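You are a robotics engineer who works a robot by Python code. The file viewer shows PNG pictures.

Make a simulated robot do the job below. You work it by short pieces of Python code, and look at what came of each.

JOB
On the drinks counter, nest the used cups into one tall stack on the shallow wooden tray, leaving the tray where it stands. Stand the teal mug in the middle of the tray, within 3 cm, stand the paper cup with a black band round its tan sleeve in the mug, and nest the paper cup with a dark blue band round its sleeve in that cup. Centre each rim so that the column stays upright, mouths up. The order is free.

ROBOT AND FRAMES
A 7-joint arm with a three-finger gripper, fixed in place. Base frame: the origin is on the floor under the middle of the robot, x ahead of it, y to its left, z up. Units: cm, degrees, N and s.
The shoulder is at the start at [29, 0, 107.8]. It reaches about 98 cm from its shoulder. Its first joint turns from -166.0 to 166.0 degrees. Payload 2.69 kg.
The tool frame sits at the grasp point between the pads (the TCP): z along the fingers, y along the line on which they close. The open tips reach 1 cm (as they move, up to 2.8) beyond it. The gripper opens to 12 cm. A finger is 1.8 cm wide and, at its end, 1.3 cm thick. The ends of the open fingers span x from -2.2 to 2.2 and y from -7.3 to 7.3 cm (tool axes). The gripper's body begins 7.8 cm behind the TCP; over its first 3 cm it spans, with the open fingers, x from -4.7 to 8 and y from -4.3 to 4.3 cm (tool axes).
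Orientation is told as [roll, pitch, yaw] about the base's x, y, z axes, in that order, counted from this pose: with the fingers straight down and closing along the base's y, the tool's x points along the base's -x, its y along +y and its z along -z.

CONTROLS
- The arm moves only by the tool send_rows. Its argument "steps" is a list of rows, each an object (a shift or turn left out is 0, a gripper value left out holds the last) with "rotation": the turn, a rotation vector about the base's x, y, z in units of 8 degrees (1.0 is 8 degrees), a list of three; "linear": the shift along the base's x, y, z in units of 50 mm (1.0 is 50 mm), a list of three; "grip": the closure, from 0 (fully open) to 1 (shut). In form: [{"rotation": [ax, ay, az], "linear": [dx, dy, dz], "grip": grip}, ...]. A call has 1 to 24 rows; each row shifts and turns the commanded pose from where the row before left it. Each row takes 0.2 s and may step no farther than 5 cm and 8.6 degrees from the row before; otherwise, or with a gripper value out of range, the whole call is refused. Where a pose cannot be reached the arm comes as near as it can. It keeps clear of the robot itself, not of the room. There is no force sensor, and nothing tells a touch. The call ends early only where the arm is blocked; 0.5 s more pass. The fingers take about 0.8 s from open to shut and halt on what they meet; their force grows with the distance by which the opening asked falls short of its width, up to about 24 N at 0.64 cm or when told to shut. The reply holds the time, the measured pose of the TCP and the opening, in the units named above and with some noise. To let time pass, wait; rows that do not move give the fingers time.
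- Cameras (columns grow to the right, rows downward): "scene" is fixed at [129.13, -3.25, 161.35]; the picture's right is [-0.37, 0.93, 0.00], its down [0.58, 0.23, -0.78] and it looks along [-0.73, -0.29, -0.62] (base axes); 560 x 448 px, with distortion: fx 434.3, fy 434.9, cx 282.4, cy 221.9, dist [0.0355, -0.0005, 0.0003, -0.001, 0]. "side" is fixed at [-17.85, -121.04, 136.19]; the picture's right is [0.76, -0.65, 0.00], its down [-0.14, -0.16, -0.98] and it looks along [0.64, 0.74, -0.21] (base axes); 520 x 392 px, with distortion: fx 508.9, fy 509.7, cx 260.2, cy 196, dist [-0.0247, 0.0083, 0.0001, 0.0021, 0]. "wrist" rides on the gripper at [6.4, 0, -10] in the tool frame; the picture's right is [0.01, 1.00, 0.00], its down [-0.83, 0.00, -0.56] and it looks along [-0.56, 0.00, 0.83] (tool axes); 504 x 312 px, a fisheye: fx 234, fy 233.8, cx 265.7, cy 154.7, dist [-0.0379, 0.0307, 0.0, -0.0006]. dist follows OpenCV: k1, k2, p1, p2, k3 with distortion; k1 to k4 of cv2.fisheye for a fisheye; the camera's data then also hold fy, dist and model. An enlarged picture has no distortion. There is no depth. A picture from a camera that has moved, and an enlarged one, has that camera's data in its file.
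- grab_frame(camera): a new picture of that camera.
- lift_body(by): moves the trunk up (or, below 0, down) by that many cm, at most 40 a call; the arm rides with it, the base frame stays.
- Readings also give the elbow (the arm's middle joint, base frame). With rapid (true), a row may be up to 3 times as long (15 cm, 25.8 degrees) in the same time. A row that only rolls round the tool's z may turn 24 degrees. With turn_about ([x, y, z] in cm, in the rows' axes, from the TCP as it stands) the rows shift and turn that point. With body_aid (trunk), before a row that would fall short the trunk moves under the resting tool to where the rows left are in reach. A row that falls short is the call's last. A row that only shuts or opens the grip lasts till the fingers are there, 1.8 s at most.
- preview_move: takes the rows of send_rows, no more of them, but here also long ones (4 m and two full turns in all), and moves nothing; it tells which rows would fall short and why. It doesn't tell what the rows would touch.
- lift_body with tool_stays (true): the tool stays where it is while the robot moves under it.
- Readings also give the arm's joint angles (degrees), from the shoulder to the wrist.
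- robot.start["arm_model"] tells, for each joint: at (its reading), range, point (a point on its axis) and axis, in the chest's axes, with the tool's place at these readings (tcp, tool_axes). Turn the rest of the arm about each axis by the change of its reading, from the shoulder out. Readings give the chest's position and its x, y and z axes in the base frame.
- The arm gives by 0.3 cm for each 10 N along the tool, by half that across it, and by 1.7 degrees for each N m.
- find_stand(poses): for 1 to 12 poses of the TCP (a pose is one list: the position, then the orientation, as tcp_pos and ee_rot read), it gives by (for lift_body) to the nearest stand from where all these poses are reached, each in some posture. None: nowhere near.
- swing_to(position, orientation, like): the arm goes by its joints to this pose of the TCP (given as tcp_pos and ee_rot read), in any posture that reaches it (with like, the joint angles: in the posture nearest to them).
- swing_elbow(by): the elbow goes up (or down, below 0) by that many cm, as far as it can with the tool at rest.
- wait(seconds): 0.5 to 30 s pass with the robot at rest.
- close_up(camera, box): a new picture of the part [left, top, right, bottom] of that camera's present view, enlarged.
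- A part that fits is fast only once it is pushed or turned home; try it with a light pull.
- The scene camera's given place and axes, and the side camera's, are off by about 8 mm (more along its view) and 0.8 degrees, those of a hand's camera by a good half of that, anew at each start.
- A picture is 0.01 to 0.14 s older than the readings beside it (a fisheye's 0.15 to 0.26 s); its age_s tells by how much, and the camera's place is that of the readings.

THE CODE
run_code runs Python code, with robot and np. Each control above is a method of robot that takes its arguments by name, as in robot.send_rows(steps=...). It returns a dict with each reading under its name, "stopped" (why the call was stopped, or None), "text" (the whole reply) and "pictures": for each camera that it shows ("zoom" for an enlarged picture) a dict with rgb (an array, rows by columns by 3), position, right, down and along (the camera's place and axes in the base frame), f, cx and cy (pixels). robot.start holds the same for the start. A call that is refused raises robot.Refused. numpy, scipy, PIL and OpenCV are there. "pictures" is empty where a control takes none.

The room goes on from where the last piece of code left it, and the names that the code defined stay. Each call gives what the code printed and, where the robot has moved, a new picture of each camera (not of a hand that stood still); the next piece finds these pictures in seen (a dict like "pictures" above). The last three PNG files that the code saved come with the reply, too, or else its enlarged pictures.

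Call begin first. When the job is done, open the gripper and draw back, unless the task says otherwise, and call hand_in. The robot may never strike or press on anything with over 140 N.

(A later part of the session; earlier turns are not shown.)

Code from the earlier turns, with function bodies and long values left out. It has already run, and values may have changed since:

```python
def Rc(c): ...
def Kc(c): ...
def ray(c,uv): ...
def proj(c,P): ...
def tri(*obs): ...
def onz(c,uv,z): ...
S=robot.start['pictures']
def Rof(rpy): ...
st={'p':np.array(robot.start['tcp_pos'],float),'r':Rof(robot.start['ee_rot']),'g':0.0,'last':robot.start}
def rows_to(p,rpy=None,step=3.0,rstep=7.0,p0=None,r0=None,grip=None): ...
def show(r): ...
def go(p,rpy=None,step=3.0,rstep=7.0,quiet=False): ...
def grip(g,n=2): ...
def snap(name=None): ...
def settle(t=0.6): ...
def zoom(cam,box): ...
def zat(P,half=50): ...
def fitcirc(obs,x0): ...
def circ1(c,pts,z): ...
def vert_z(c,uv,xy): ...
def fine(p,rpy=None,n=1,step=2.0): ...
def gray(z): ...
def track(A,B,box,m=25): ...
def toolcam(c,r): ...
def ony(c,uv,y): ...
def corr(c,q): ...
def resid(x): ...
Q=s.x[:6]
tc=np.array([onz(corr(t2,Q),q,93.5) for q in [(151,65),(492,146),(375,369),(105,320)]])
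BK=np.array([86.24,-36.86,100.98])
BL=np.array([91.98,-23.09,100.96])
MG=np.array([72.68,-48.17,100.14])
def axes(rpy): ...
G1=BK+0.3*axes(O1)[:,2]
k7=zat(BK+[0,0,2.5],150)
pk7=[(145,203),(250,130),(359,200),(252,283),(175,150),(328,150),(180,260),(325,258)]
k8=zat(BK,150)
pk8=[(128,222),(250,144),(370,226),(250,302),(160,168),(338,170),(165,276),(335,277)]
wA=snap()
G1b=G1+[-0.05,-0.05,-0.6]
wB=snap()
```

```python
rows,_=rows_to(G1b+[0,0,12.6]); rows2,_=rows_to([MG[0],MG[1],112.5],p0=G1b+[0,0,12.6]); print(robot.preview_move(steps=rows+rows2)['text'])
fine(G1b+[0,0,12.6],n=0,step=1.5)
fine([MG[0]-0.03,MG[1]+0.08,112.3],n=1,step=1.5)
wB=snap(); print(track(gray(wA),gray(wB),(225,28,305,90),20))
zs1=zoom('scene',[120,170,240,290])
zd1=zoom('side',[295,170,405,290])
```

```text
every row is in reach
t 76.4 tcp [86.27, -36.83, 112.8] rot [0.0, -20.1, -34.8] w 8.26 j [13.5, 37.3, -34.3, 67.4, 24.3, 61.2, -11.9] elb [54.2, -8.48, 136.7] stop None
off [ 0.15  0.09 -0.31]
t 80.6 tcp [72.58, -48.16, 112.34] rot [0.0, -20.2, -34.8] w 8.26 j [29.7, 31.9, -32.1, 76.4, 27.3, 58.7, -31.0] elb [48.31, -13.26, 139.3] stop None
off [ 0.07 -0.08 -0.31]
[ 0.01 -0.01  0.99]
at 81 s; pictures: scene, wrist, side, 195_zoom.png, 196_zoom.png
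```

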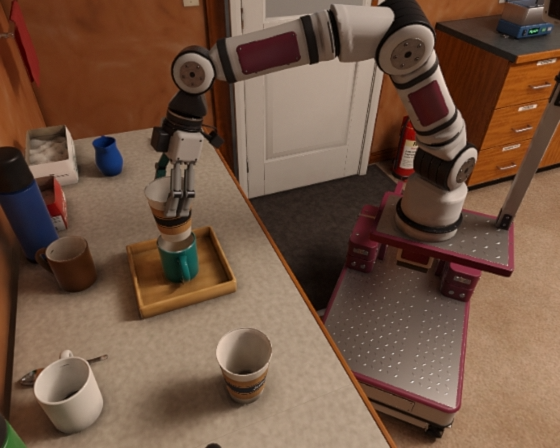

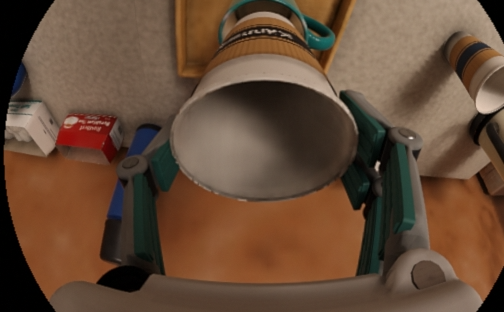

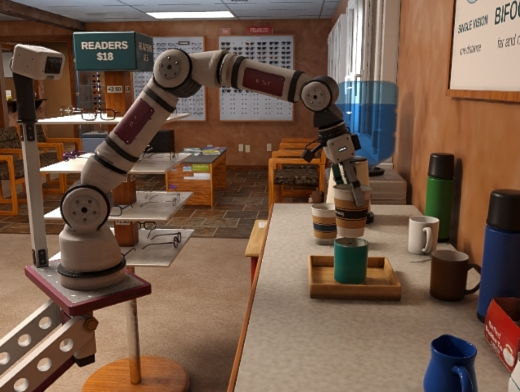

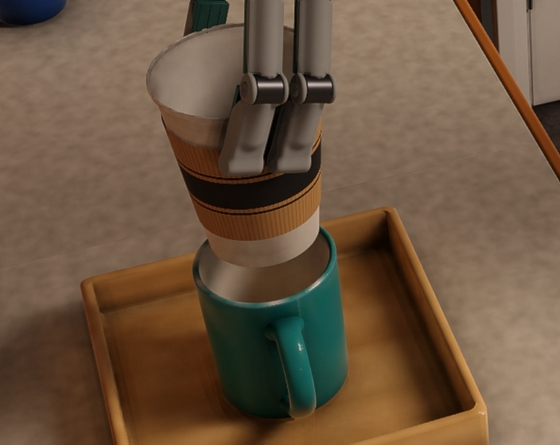

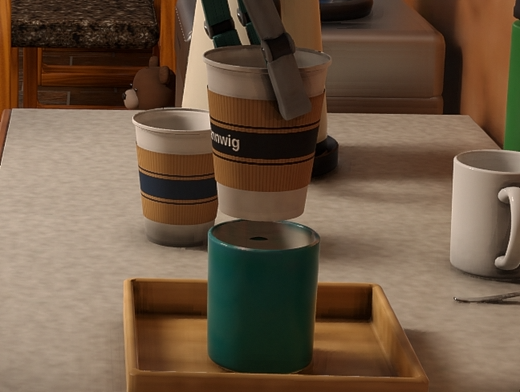

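```python
PX=np.array([MG[0]+0.14,MG[1]-0.1])
fine([*PX,111.3],n=0,step=1)
fine([*PX,107.5],n=1,step=1)
BOX=[305,185,395,275]
zA=zoom('side',BOX); A=gray(zA)
wB=snap(); print(track(gray(wA),gray(wB),(225,28,305,90),20))
zs1=zoom('scene',[120,180,240,300])
```

```text
t 82.4 tcp [72.77, -48.33, 111.37] rot [0.0, -20.2, -34.8] w 8.26 j [29.9, 32.6, -31.7, 76.8, 27.7, 57.6, -31.4] elb [48.87, -13.7, 139.0] stop None
off [ 0.07 -0.08 -0.31]
t 84.1 tcp [72.82, -48.4, 107.57] rot [0.0, -20.2, -34.8] w 8.26 j [30.3, 33.8, -30.3, 81.0, 29.0, 52.4, -33.2] elb [49.27, -14.17, 138.13] stop None
off [ 0.07 -0.08 -0.31]
[-0.01 -0.01  0.99]
at 84 s; pictures: scene, wrist, side, 202_zoom.png, 204_zoom.png
```

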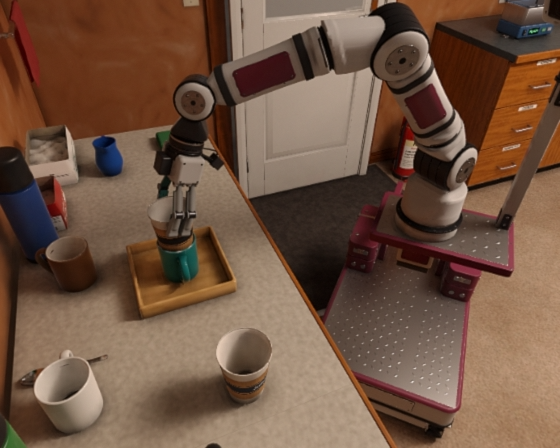

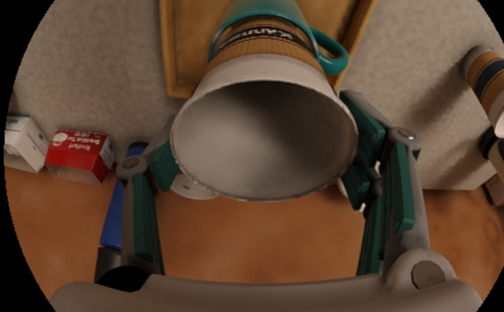

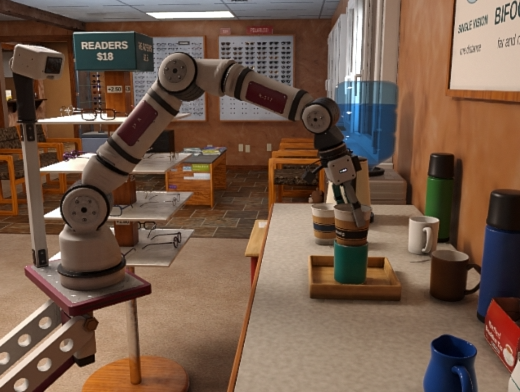

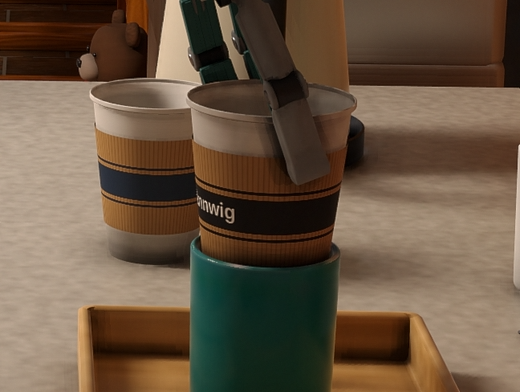

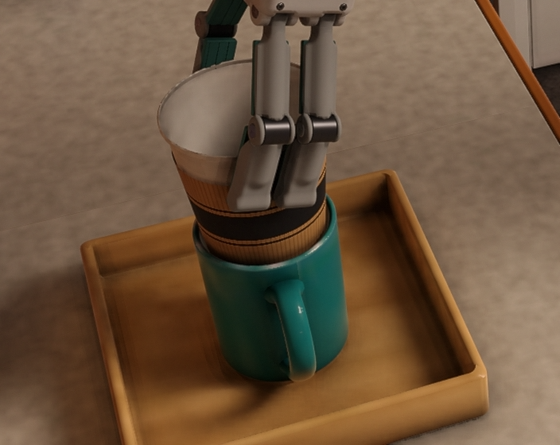

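```python
prev=0
for zz in np.arange(107.0,104.9,-0.4):
    fine([*PX,zz],n=0)
    z2=zoom('side',BOX); B=gray(z2)
    tw=track(gray(wA),gray(snap()),(205,60,325,110),10)
    tcup=track(A,B,(195,95,255,215),55); th=track(A,B,(268,75,320,180),55)
    print(round(zz,1),'cup',tcup,'hand',th,'wrist',tw,'mug',track(A,B,(180,290,345,380),10))
    if np.hypot(*tw[:2])>0.7 or tcup[1]-prev<3.5: break
    prev=tcup[1]
```

```text
t 85.1 tcp [72.75, -48.29, 107.06] rot [0.0, -20.2, -34.8] w 8.26 j [29.3, 34.5, -32.0, 81.4, 30.6, 52.2, -34.3] elb [49.62, -13.93, 138.34] stop None
off [ 0.07 -0.08 -0.31]
107.0 cup [-0.35  8.07  0.97] hand [-0.56  7.69  0.97] wrist [-0.19  0.03  0.99] mug [-0.01  0.    1.  ]
t 86.1 tcp [72.58, -48.34, 106.75] rot [0.0, -20.2, -35.0] w 8.26 j [29.4, 34.6, -31.8, 81.8, 30.8, 51.6, -34.6] elb [49.9, -13.85, 138.46] stop None
off [ 0.07 -0.08 -0.31]
106.6 cup [-0.92 15.83  0.98] hand [-1.12 16.4   0.98] wrist [-0.15  0.03  0.99] mug [-0.01 -0.02  1.  ]
t 87.2 tcp [72.76, -48.34, 106.3] rot [0.0, -20.2, -35.0] w 8.26 j [29.5, 34.8, -31.6, 82.3, 31.0, 51.0, -34.9] elb [50.04, -14.17, 137.92] stop None
off [ 0.07 -0.08 -0.31]
106.2 cup [-0.96 24.75  0.97] hand [-1.88 24.87  0.98] wrist [ 0.11 -0.4   0.99] mug [-0.01 -0.02  1.  ]
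t 88.2 tcp [72.67, -48.35, 105.94] rot [0.0, -20.2, -35.0] w 8.27 j [29.5, 34.9, -31.4, 82.5, 31.1, 50.6, -35.0] elb [49.84, -14.11, 138.02] stop None
off [ 0.07 -0.08 -0.31]
105.8 cup [-0.82 24.69  0.98] hand [-1.68 29.58  0.94] wrist [0.83 4.01 0.99] mug [-0.04 -0.04  1.  ]
at 88 s; pictures: scene, wrist, side, 212_zoom.png, 216_zoom.png, 220_zoom.png
```

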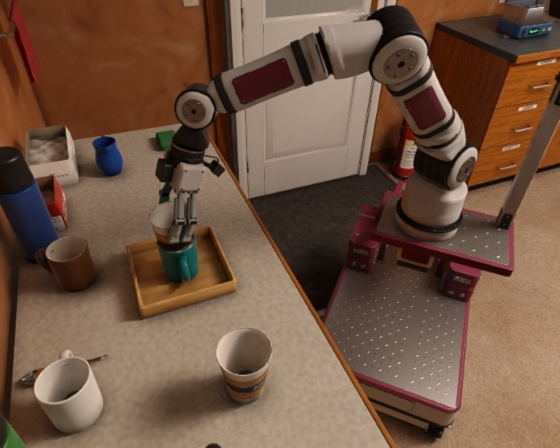

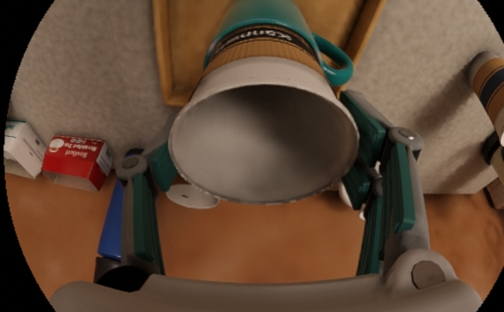

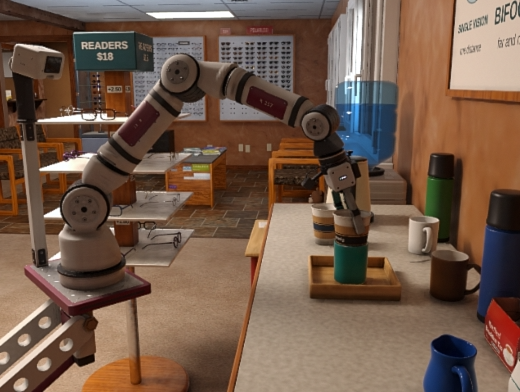

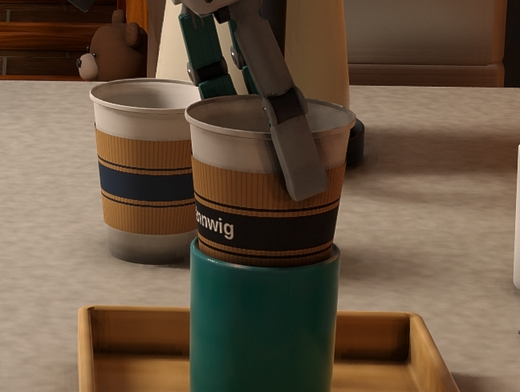

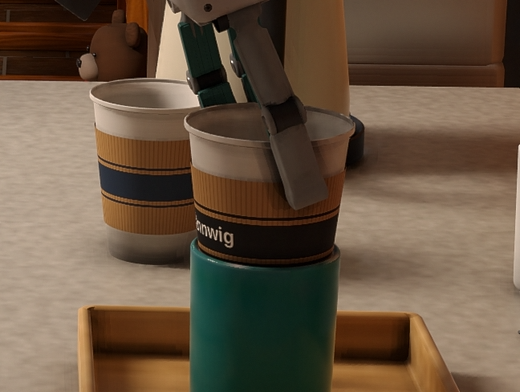

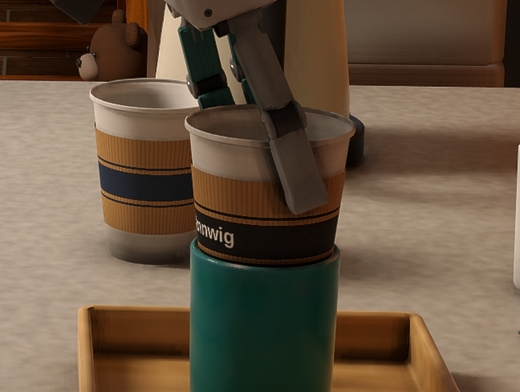

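```python
grip(1-8.8/12,3); grip(1-9.6/12,2); grip(0,3)
fine([*PX,111.5],n=0,step=1.2)
k10=zat([*PX,107.1],100)
go([PX[0]-4,PX[1]+4,117],step=2); settle()
k11=zat([*PX,106],75)
zd2=zoom('side',[300,190,400,300])
```

```text
t 89.2 tcp [72.76, -48.19, 105.85] rot [0.0, -20.0, -34.8] w 8.76 j [29.4, 35.0, -31.4, 82.6, 31.1, 50.6, -34.9] elb [50.08, -14.25, 137.9] stop None
t 90.0 tcp [72.73, -48.19, 105.83] rot [0.1, -19.9, -34.8] w 9.62 j [29.5, 35.0, -31.4, 82.5, 31.0, 50.6, -34.9] elb [50.08, -14.25, 137.9] stop None
t 91.0 tcp [72.65, -48.22, 105.89] rot [0.1, -19.9, -34.8] w 12.0 j [29.5, 35.0, -31.5, 82.4, 31.0, 50.8, -34.9] elb [50.08, -14.25, 137.9] stop None
t 93.0 tcp [72.69, -48.28, 111.54] rot [0.1, -19.9, -34.8] w 12.0 j [29.2, 32.8, -32.8, 76.6, 28.2, 58.2, -31.6] elb [48.71, -13.71, 138.66] stop None
off [ 0.07 -0.08 -0.31]
t 94.4 tcp [68.76, -44.28, 117.51] rot [-0.1, -20.0, -34.7] w 12.0 j [25.1, 22.5, -35.2, 82.7, 22.8, 61.1, -29.4] elb [44.15, -9.46, 142.75] stop None
t 95.0 tcp [68.78, -44.29, 117.48] rot [0.0, -20.0, -34.8] w 12.0 j [25.2, 22.6, -35.2, 82.6, 22.8, 61.2, -29.4] elb [44.26, -9.66, 142.92] stop None
at 95 s; pictures: scene, wrist, side, 229_zoom.png, 233_zoom.png, 234_zoom.png
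```

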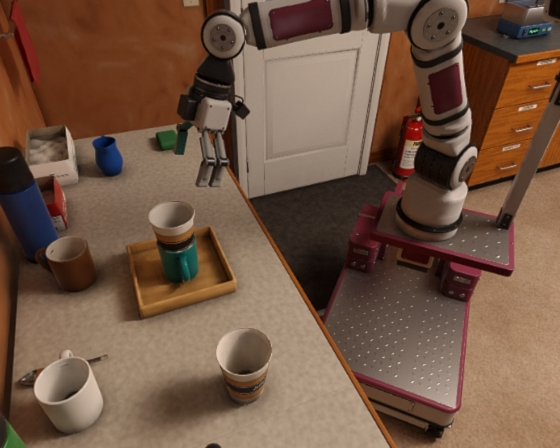

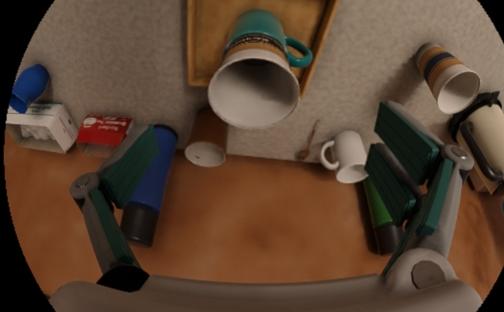

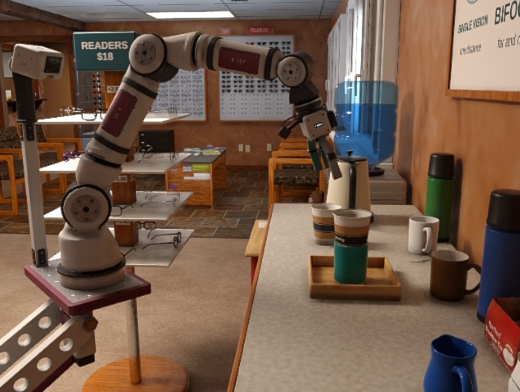

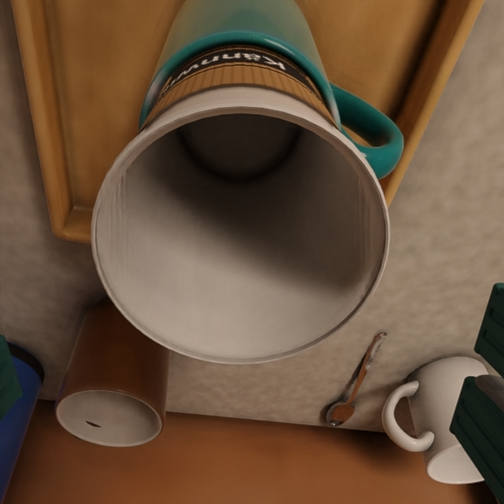

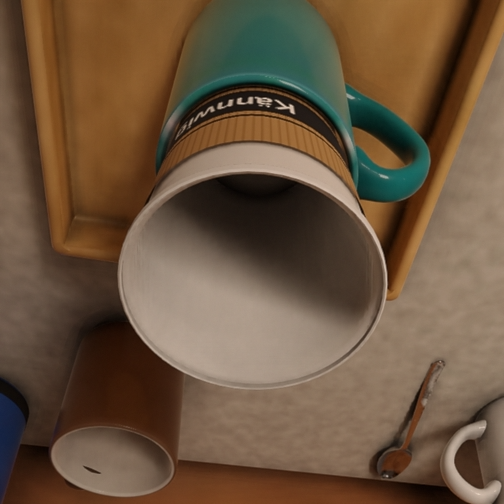

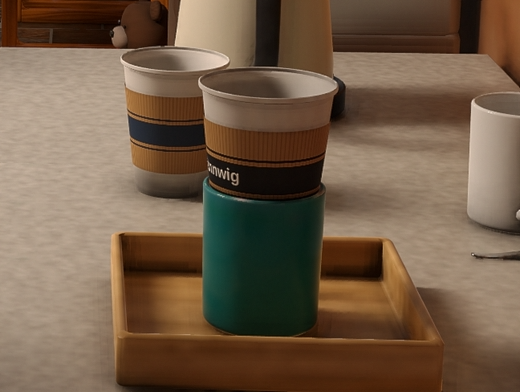

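```python
o=[(corr(k10,Q),[(91,235),(245,106),(390,230),(240,364),(135,140),(348,140),(130,322),(350,322)]),(corr(k11,Q),[(118,275),(252,164),(387,275),(252,389),(160,192),(345,193),(155,352),(350,352)])]
xr=fitcirc(o,[72.7,-48.2,107,4.5])
for c,p in o:
    P=onz(c,np.array(p,float),107.1); cc=circ1(c,p,107.1); print(cc,np.hypot(*(P[:,:2]-cc[:2]).T))
O2=[0,-20,-30]
G2=BL+0.3*axes(O2)[:,2]; print(G2)
rows,r1=rows_to([G2[0]-2,G2[1],114],O2); rows2,_=rows_to(G2,p0=np.array([G2[0]-2,G2[1],114]),r0=r1); rows3,_=rows_to(G2+[0,0,19],p0=G2,r0=r1); print(robot.preview_move(steps=rows+rows2+rows3)['text'])
go([G2[0]-2,G2[1],113],O2,step=2.5)
fine(G2+[0,0,4.5],O2,n=1)
b4=zat(BL,100)
```

```text
fit [ 72.78 -48.43 106.86   4.53] rms 0.083
[ 72.66 -48.38   4.46] [4.42 4.43 4.43 4.5  4.47 4.53 4.47 4.42]
[ 72.61 -48.26   4.46] [4.35 4.49 4.41 4.6  4.42 4.57 4.49 4.32]
[ 92.07 -23.14 100.68]
every row is in reach
t 98.0 tcp [89.88, -22.84, 113.24] rot [-0.1, -19.8, -30.1] w 12.0 j [-0.9, 32.0, -32.5, 74.8, 17.2, 58.0, -1.2] elb [52.61, -1.67, 139.45] stop None
t 101.6 tcp [92.21, -23.37, 105.33] rot [-0.1, -20.0, -30.0] w 12.0 j [0.9, 38.0, -29.6, 77.8, 19.8, 49.1, -2.4] elb [55.71, -2.21, 136.47] stop None
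off [ 0.22 -0.2  -0.21]
at 102 s; pictures: scene, wrist, side, 243_zoom.png
```

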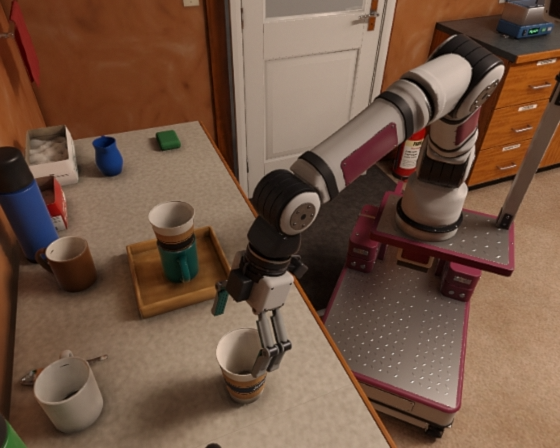

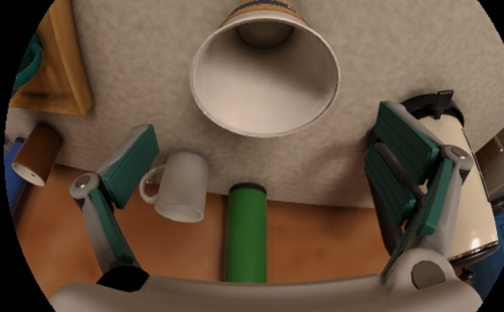

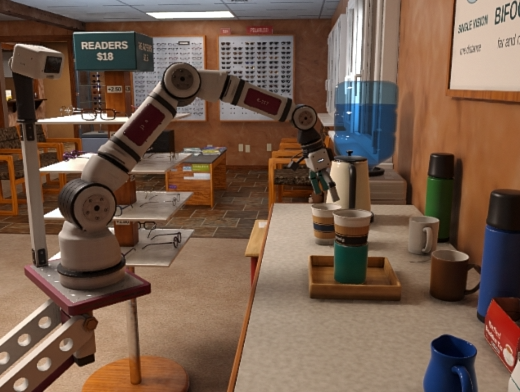

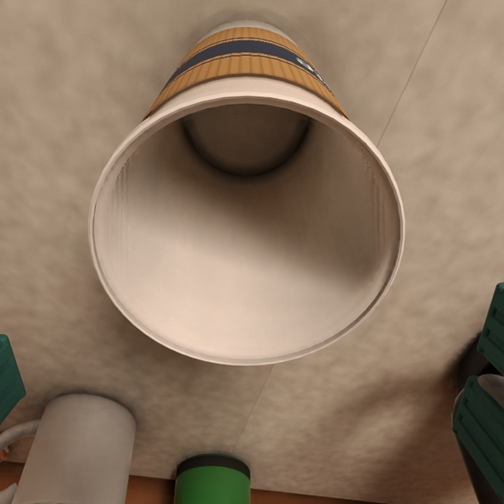

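```python
pb4=[(88,230),(245,96),(405,228),(248,365),(135,128),(357,128),(130,322),(362,322)]
cb=circ1(corr(b4,Q),pb4,100.96); print(cb)
BL2=np.array([(cb[0]+BL[0])/2,(cb[1]+BL[1])/2,100.96])
G2=BL2-0.65*axes(O2)[:,2]; print(G2)
st['off']=np.array([0.1,0.0,-0.33])
fine(G2,O2,n=1,step=1.2)
grip(1-10/12,2); grip(1-9.0/12,3)
grip(1-8.2/12,4); settle(0.6)
b5=zat(BL2,150)
z=zoom('scene',[195,310,305,410])
```

```text
[ 91.86 -23.08   4.56]
[ 91.73 -22.97 101.57]
t 103.4 tcp [91.74, -23.03, 101.58] rot [-0.1, -20.0, -30.1] w 12.0 j [1.0, 39.2, -28.3, 82.1, 20.7, 43.7, -3.3] elb [56.21, -2.21, 136.04] stop None
off [ 0.1   0.   -0.33]
t 104.2 tcp [91.71, -22.98, 101.59] rot [-0.1, -19.9, -30.1] w 10.01 j [0.9, 39.1, -28.4, 82.1, 20.7, 43.7, -3.2] elb [56.21, -2.21, 136.04] stop None
t 105.2 tcp [91.72, -23.03, 101.59] rot [-0.1, -19.9, -30.0] w 8.99 j [1.0, 39.2, -28.4, 82.0, 20.7, 43.8, -3.2] elb [56.21, -2.21, 136.04] stop None
t 106.4 tcp [91.6, -22.92, 101.64] rot [0.0, -19.8, -30.1] w 8.28 j [0.9, 39.1, -28.4, 82.0, 20.6, 43.9, -3.2] elb [56.21, -2.21, 136.04] stop None
t 107.0 tcp [91.6, -22.91, 101.62] rot [-0.3, -19.8, -30.1] w 8.28 j [0.9, 39.1, -28.4, 82.0, 20.6, 43.9, -3.1] elb [56.21, -2.21, 136.04] stop None
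at 107 s; pictures: scene, wrist, side, 252_zoom.png, 253_zoom.png
```

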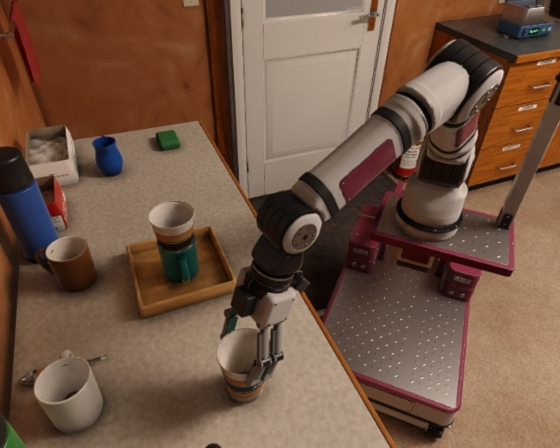

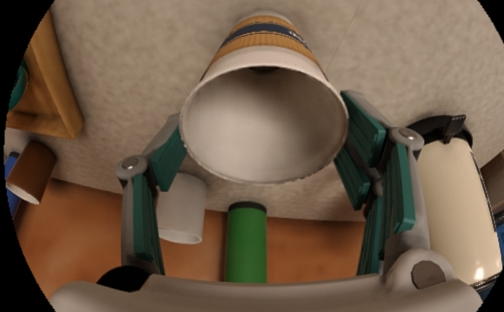

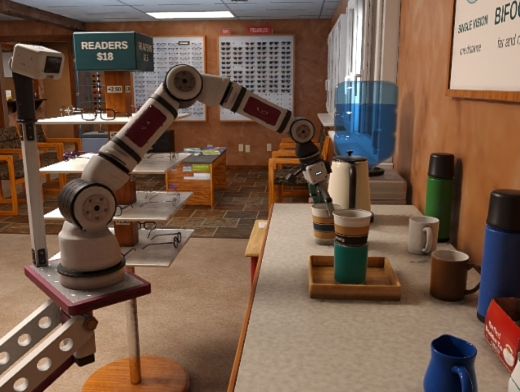

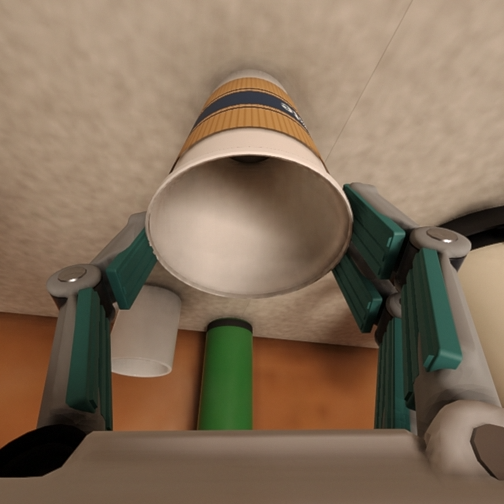

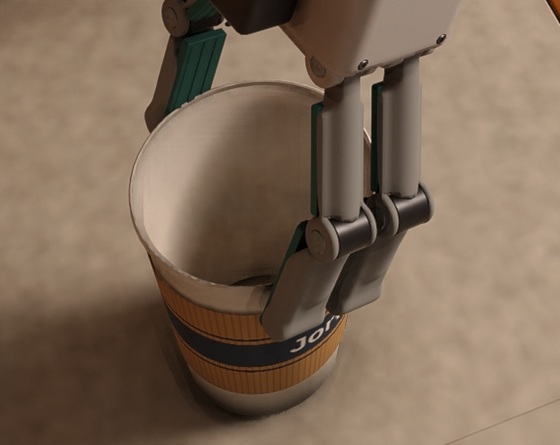

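```python
wA=snap()
fine(G2+[0,0,1.8],n=0,step=0.6); settle(1.0)
tw=track(gray(wA),gray(snap()),(225,22,305,80),15); print(tw)
if np.hypot(*tw[:2])<1:
    fine(G2+[-1,0,19.3],n=0,step=1.5)
    print(track(gray(wA),gray(snap()),(225,22,305,80),15))
z=zoom('side',[280,130,400,290])
```

```text
t 108.6 tcp [91.62, -22.91, 103.35] rot [-0.3, -19.8, -30.1] w 8.28 j [0.8, 38.2, -28.9, 80.7, 19.9, 46.2, -2.6] elb [55.81, -2.03, 136.51] stop None
off [ 0.1   0.   -0.33]
t 109.6 tcp [91.63, -22.9, 103.35] rot [-0.3, -19.8, -30.1] w 8.28 j [0.8, 38.2, -28.9, 80.7, 19.9, 46.2, -2.6] elb [55.81, -2.03, 136.51] stop None
[-0.01  0.03  1.  ]
t 112.8 tcp [90.61, -22.98, 121.12] rot [-0.3, -19.8, -30.1] w 8.28 j [1.8, 32.7, -32.3, 60.1, 16.4, 71.5, 0.7] elb [52.67, -2.62, 139.13] stop None
off [ 0.1   0.   -0.33]
[-0.    0.05  0.99]
at 113 s; pictures: scene, wrist, side, 263_zoom.png
```

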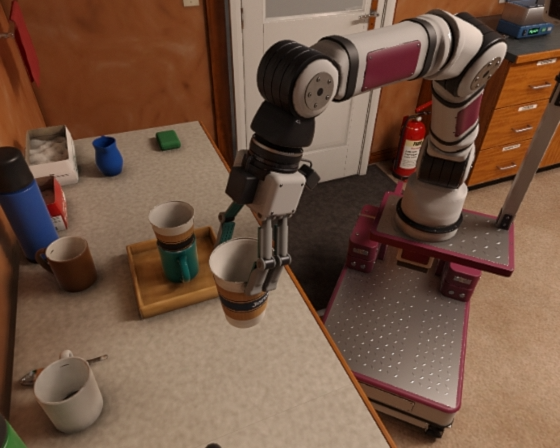

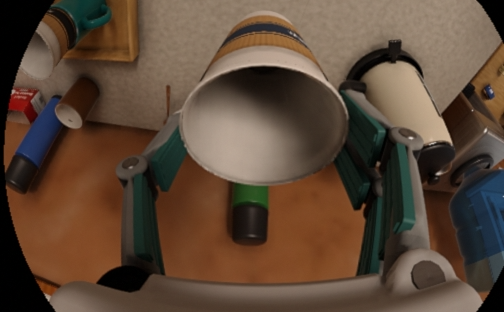

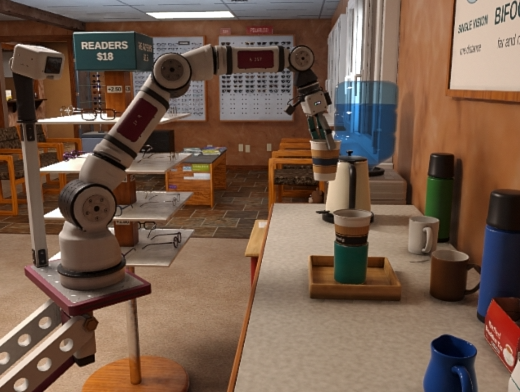

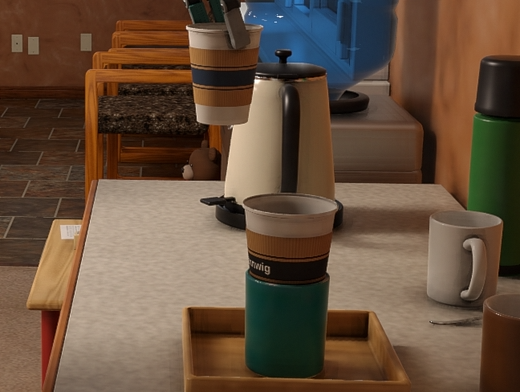

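```python
PY=np.array([72.47,-48.23])
rows,_=rows_to([*PY,120.7]); print(robot.preview_move(steps=rows)['text'])
fine([*PY,121.0],n=0,step=1.8)
fine([*PY,119.5],n=1,step=1)
print(track(gray(wA),gray(snap()),(225,22,305,80),15))
zs1=zoom('scene',[105,140,245,290])
zd1=zoom('side',[295,150,405,290])
```

```text
every row is in reach
t 117.8 tcp [72.54, -47.98, 121.01] rot [-0.1, -19.8, -30.1] w 8.28 j [32.4, 31.3, -32.0, 62.8, 26.2, 72.8, -32.0] elb [47.16, -14.0, 139.82] stop None
off [ 0.1   0.   -0.33]
t 120.2 tcp [72.48, -48.19, 119.35] rot [-0.1, -19.7, -30.0] w 8.28 j [32.3, 31.5, -31.6, 65.2, 26.4, 70.4, -32.7] elb [47.28, -13.73, 139.4] stop None
off [ 0.13 -0.15 -0.39]
[-0.19  0.12  0.98]
at 120 s; pictures: scene, wrist, side, 273_zoom.png, 274_zoom.png
```

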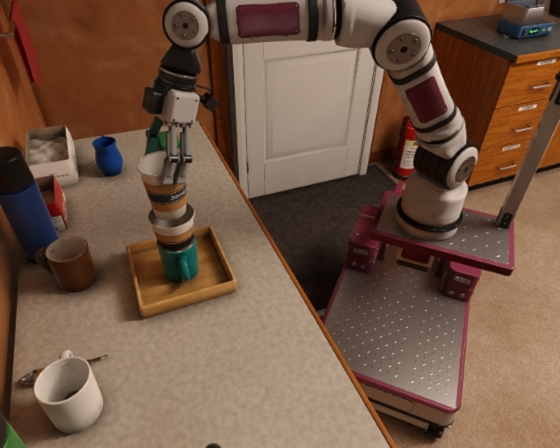

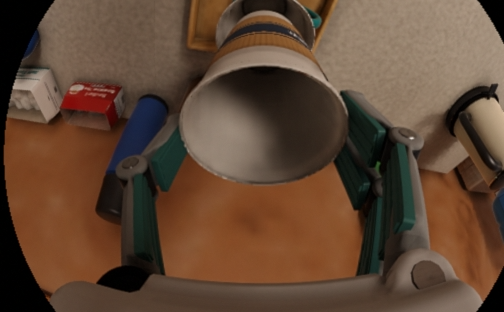

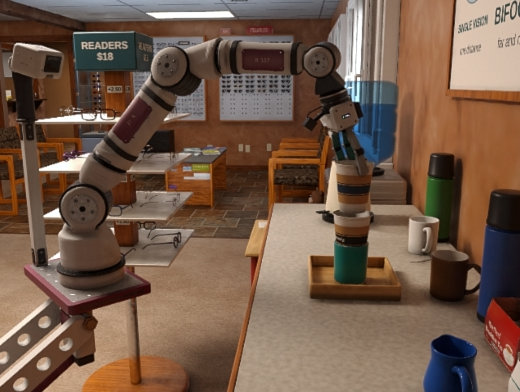

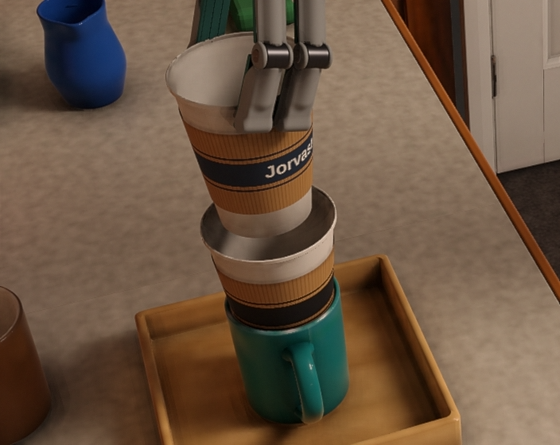

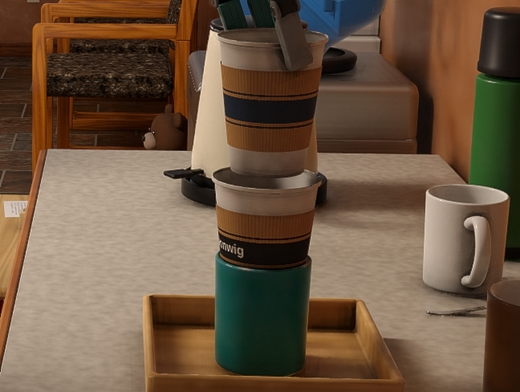

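```python
PY=np.array([72.53,-48.28])
fine([*PY,114],n=1,step=1)
print(track(gray(wA),gray(snap()),(205,55,325,100),15))
fine([*PY,111.3],n=1,step=0.7)
print(track(gray(wA),gray(snap()),(205,55,325,100),15))
BOX=[308,180,396,260]
zA=zoom('side',BOX); A=gray(zA)
zs1=zoom('scene',[125,165,225,265])
```

```text
t 123.3 tcp [72.45, -48.27, 114.08] rot [-0.1, -19.8, -30.0] w 8.28 j [31.7, 31.8, -30.4, 73.4, 27.2, 62.1, -35.2] elb [47.89, -14.11, 139.79] stop None
off [-0.06 -0.09 -0.32]
[-0.3   0.23  0.95]
t 125.0 tcp [72.49, -48.32, 111.42] rot [-0.1, -19.8, -30.0] w 8.28 j [31.2, 32.6, -30.8, 76.7, 28.7, 58.7, -37.0] elb [48.66, -13.69, 139.06] stop None
off [-0.06 -0.09 -0.32]
[-0.46  0.26  0.94]
at 125 s; pictures: scene, wrist, side, 284_zoom.png, 285_zoom.png
```

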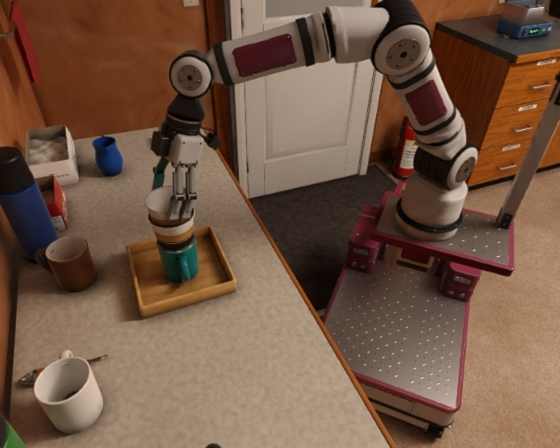

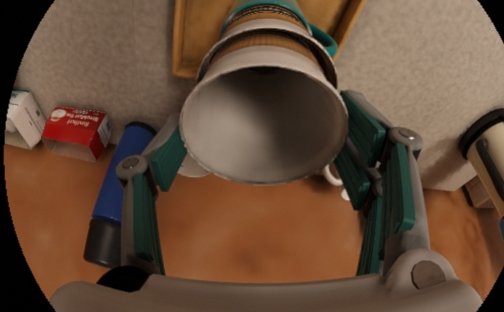

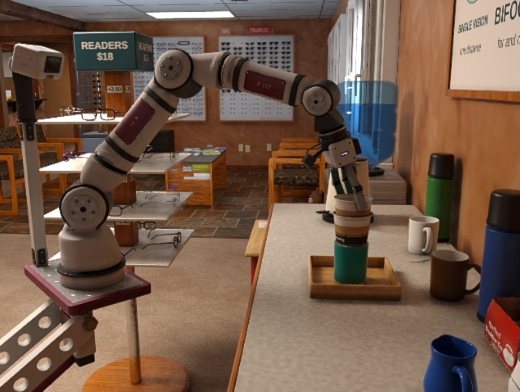

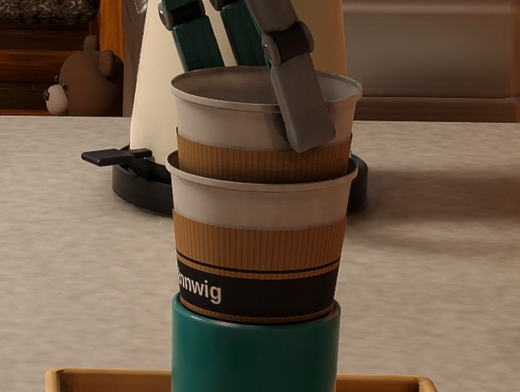

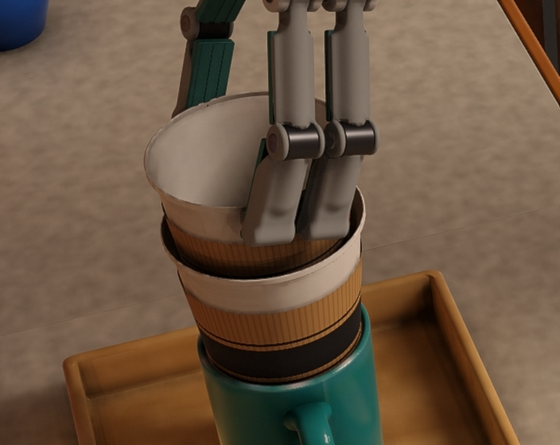

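```python
wC=snap(); prev=0
for zz in (111.0,110.7,110.4,110.15):
    fine([*PY,zz],n=0)
    z2=zoom('side',BOX); B=gray(z2)
    tw=track(gray(wC),gray(snap()),(205,62,325,100),10)
    tcup=track(A,B,(175,80,260,125),40); th=track(A,B,(268,20,325,120),40)
    print(round(zz,1),'cup',tcup,'hand',th,'wrist',tw,'black',track(A,B,(165,215,345,320),10))
    if np.hypot(*tw[:2])>0.8: break
zs1=zoom('scene',[125,165,225,265])
```

```text
t 126.0 tcp [72.45, -48.52, 111.01] rot [-0.1, -19.8, -30.1] w 8.28 j [31.3, 32.7, -30.7, 77.1, 28.8, 58.2, -37.2] elb [48.73, -14.23, 139.01] stop None
off [-0.06 -0.09 -0.32]
111.0 cup [-0.16  7.04  1.  ] hand [-0.45  7.34  0.98] wrist [-0.04 -0.02  1.  ] black [0.33 1.13 0.97]
t 127.1 tcp [72.43, -48.22, 110.67] rot [0.0, -19.8, -29.9] w 8.28 j [31.3, 32.8, -30.6, 77.4, 28.9, 57.8, -37.3] elb [48.31, -14.28, 139.02] stop None
off [-0.06 -0.09 -0.32]
110.7 cup [ 2.02 13.92  0.99] hand [-0.07 13.93  0.99] wrist [-0.1   0.04  1.  ] black [1.15 4.16 0.91]
t 128.1 tcp [72.33, -48.28, 110.46] rot [-0.1, -19.8, -30.0] w 8.28 j [31.3, 32.9, -30.5, 77.7, 29.0, 57.5, -37.5] elb [48.31, -14.28, 139.02] stop None
off [-0.06 -0.09 -0.32]
110.4 cup [ 2.48 18.84  0.99] hand [-0.39 19.22  0.98] wrist [-0.06  0.11  1.  ] black [1.83 5.8  0.89]
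t 129.1 tcp [72.45, -48.4, 110.2] rot [0.0, -19.8, -30.0] w 8.28 j [31.4, 32.9, -30.4, 77.9, 29.1, 57.2, -37.6] elb [48.74, -14.27, 138.68] stop None
off [-0.06 -0.09 -0.32]
110.2 cup [-0.11 23.1   0.99] hand [-0.78 23.87  0.99] wrist [-0.14  0.27  0.99] black [-1.23  5.47  0.88]
at 129 s; pictures: scene, wrist, side, 298_zoom.png, 302_zoom.png, 304_zoom.png
```

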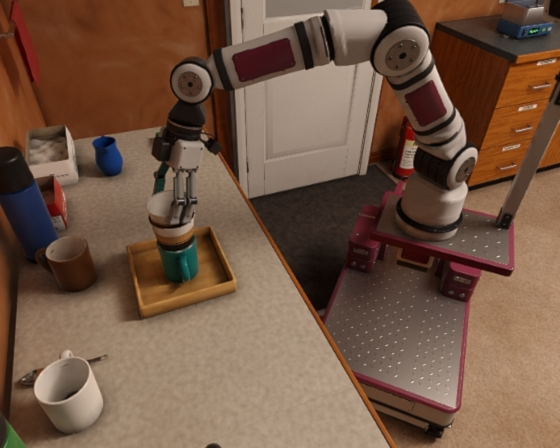

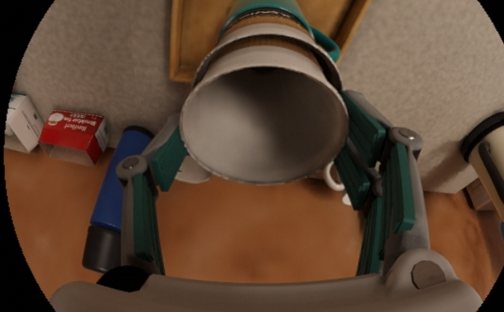

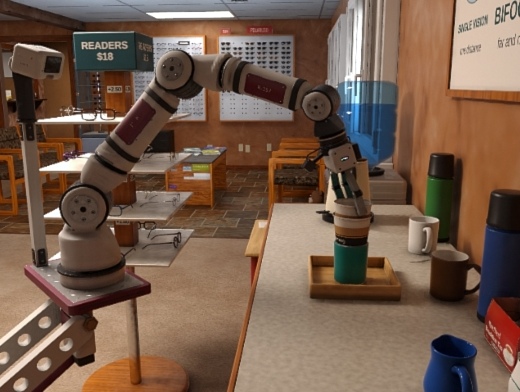

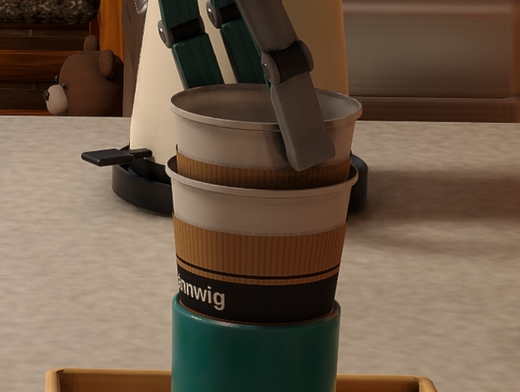

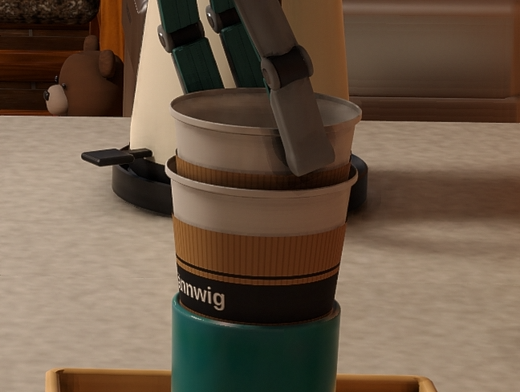

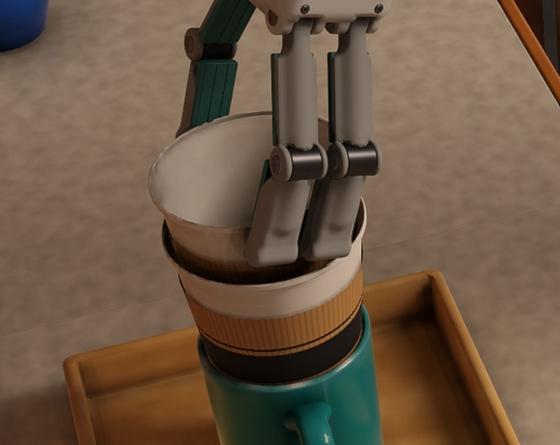

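```python
grip(1-8.7/12,3); grip(1-9.4/12,3); settle(0.5)
z3=zoom('side',BOX)
grip(0,3)
fine([*PY,116],n=0,step=1.2)
b6=zat([*PY,109],100)
z4=zoom('side',BOX)
```

```text
t 130.1 tcp [72.4, -48.18, 110.24] rot [-0.1, -19.6, -30.1] w 8.67 j [31.3, 33.0, -30.4, 77.8, 29.1, 57.2, -37.5] elb [48.64, -13.95, 138.9] stop None
t 131.1 tcp [72.37, -48.19, 110.22] rot [-0.1, -19.6, -30.1] w 9.38 j [31.3, 33.0, -30.4, 77.8, 29.1, 57.3, -37.5] elb [48.64, -13.95, 138.9] stop None
t 131.6 tcp [72.37, -48.19, 110.22] rot [-0.1, -19.6, -30.1] w 9.38 j [31.3, 33.0, -30.4, 77.8, 29.1, 57.3, -37.5] elb [48.64, -13.95, 138.9] stop None
t 132.6 tcp [72.35, -48.2, 110.2] rot [-0.1, -19.5, -30.1] w 11.96 j [31.4, 33.1, -30.4, 77.8, 29.0, 57.4, -37.5] elb [48.64, -14.32, 138.89] stop None
t 134.6 tcp [72.21, -48.16, 115.94] rot [-0.1, -19.5, -30.1] w 11.96 j [31.8, 31.5, -31.2, 70.6, 26.9, 65.4, -34.5] elb [47.82, -14.06, 139.55] stop None
off [-0.06 -0.09 -0.32]
at 135 s; pictures: scene, wrist, side, 309_zoom.png, 314_zoom.png, 315_zoom.png
```

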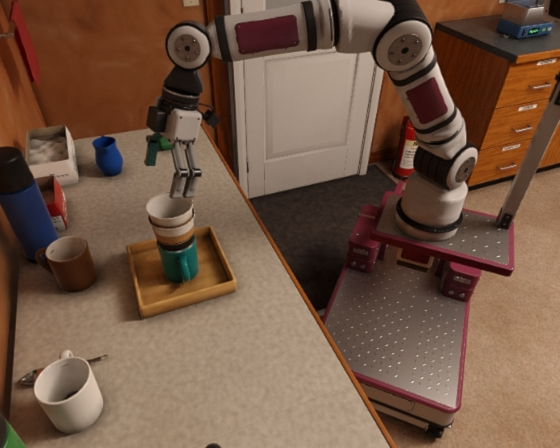

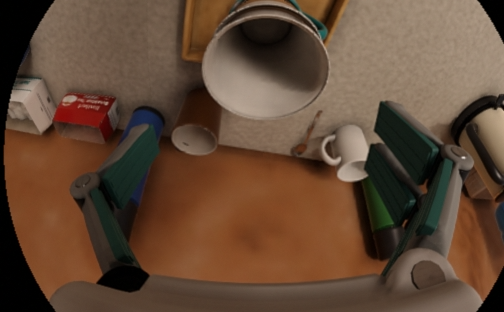

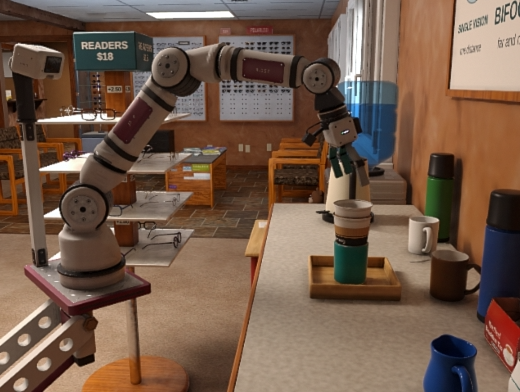

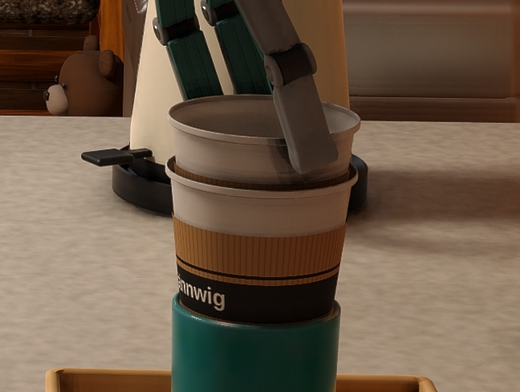

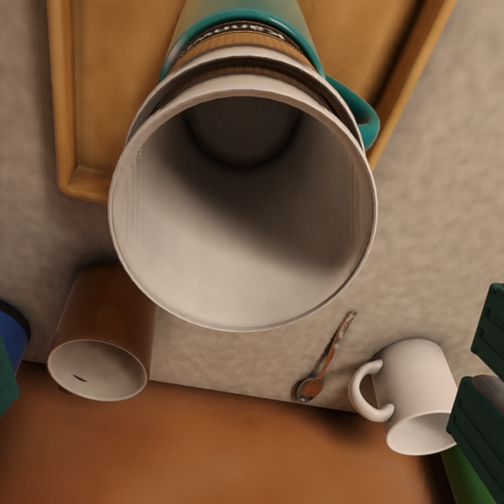

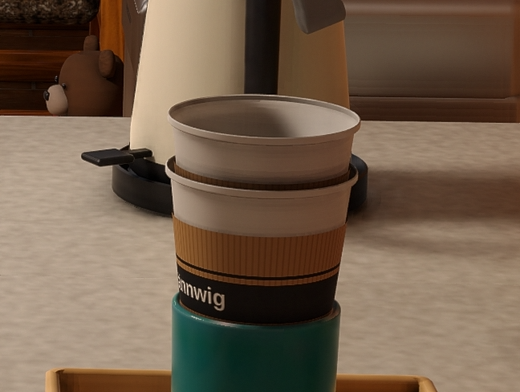

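```python
go([68,-44,120],step=2)
go([56,-40,120],[0,-5,-30],step=3); settle(3)
f1=zat([72.6,-48.4,98],85)
f2=zoom('scene',[110,175,260,325])
f3=zoom('side',[290,185,410,305])
```

```text
t 135.8 tcp [67.84, -43.78, 120.39] rot [-0.1, -20.0, -30.1] w 11.96 j [27.6, 20.7, -33.1, 79.9, 22.0, 65.6, -33.3] elb [43.05, -9.9, 143.33] stop None
t 137.2 tcp [55.87, -39.84, 120.35] rot [-0.1, -5.3, -30.0] w 11.96 j [27.7, 12.8, -36.1, 88.2, 10.6, 77.0, -34.8] elb [38.4, -7.5, 145.37] stop None
t 140.2 tcp [55.89, -39.86, 120.35] rot [-0.2, -5.3, -30.1] w 11.96 j [27.8, 12.9, -36.1, 88.1, 10.6, 77.1, -34.8] elb [38.4, -7.5, 145.37] stop None
at 140 s; pictures: scene, wrist, side, 321_zoom.png, 322_zoom.png, 323_zoom.png
```

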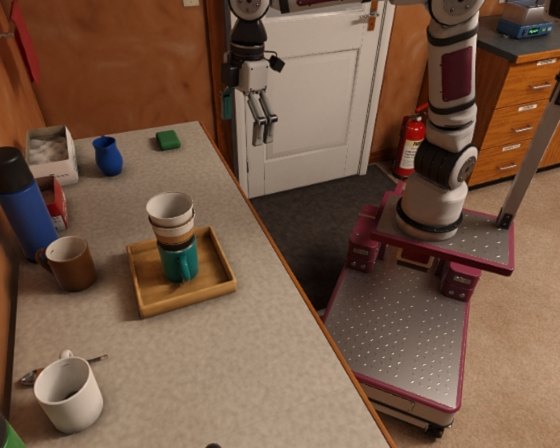

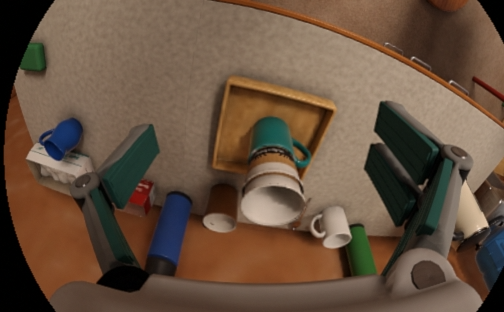

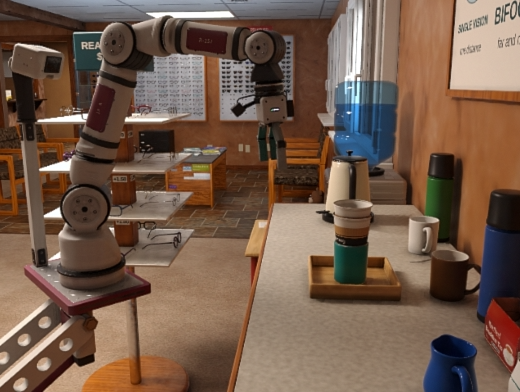

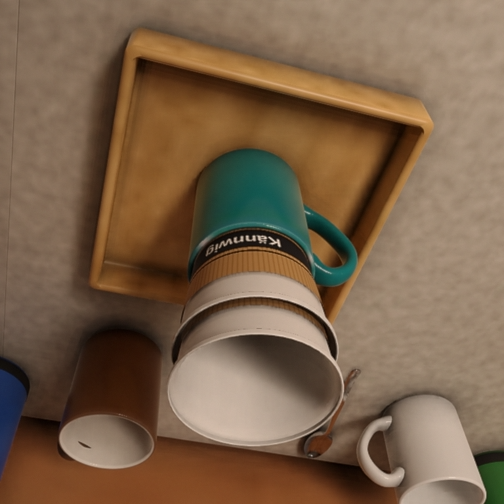

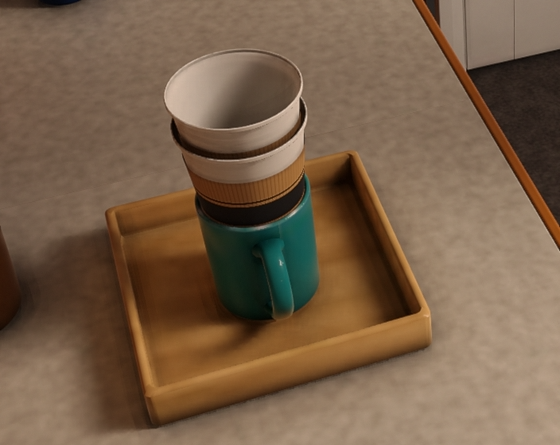

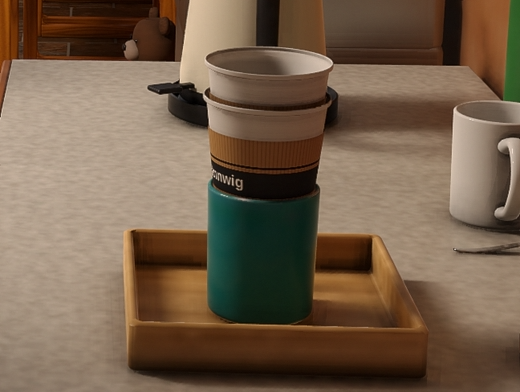

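```python
xr=fitcirc([(corr(b6,Q),[(107,205),(245,89),(378,205),(243,332),(148,118),(340,118),(145,295),(342,295)]),(corr(f1,Q),[(167,388),(255,334),(344,390),(256,446),(195,349),(316,349),(195,430),(316,430)])],[72.6,-48.4,109.2,4.5])
print('tray corners now',[onz(corr(f1,Q),q,93.5) for q in [(134,55),(425,127),(98,286)]]); print('before',tc)
print('mug foot',circ1(corr(f1,Q),[(200,172),(222,155),(250,149),(278,156),(297,177)],90.8))
now=robot.grab_frame(camera='scene')['pictures']['scene']
for n,bx in dict(brown=(35,235,100,295),white=(30,350,110,432),jug=(90,132,128,180),tray=(205,250,240,298),thermos=(2,150,50,240),green=(152,126,185,153)).items(): print(n,track(gray(S['scene']),gray(now),bx,6))
```

```text
fit [ 72.46 -48.28 109.75   4.4 ] rms 0.081
tray corners now [array([ 59.39, -48.67,  93.5 ]), array([ 72.61, -35.31,  93.5 ]), array([ 73.02, -61.97,  93.5 ])]
before [[ 59.47 -48.54  93.5 ]
 [ 72.54 -35.35  93.5 ]
 [ 85.74 -48.38  93.5 ]
 [ 72.58 -61.61  93.5 ]]
mug foot [ 73.15 -48.65   4.02]
brown [0.05 0.02 0.96]
white [0.02 0.01 0.98]
jug [-0.1  -0.    0.99]
tray [-0.01  0.01  0.98]
thermos [-0.02 -0.03  1.  ]
green [-0.11 -0.06  0.99]
at 140 s; pictures: none, as the robot has not moved
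```

Request:
hand_in()

```text
Handed in.
```

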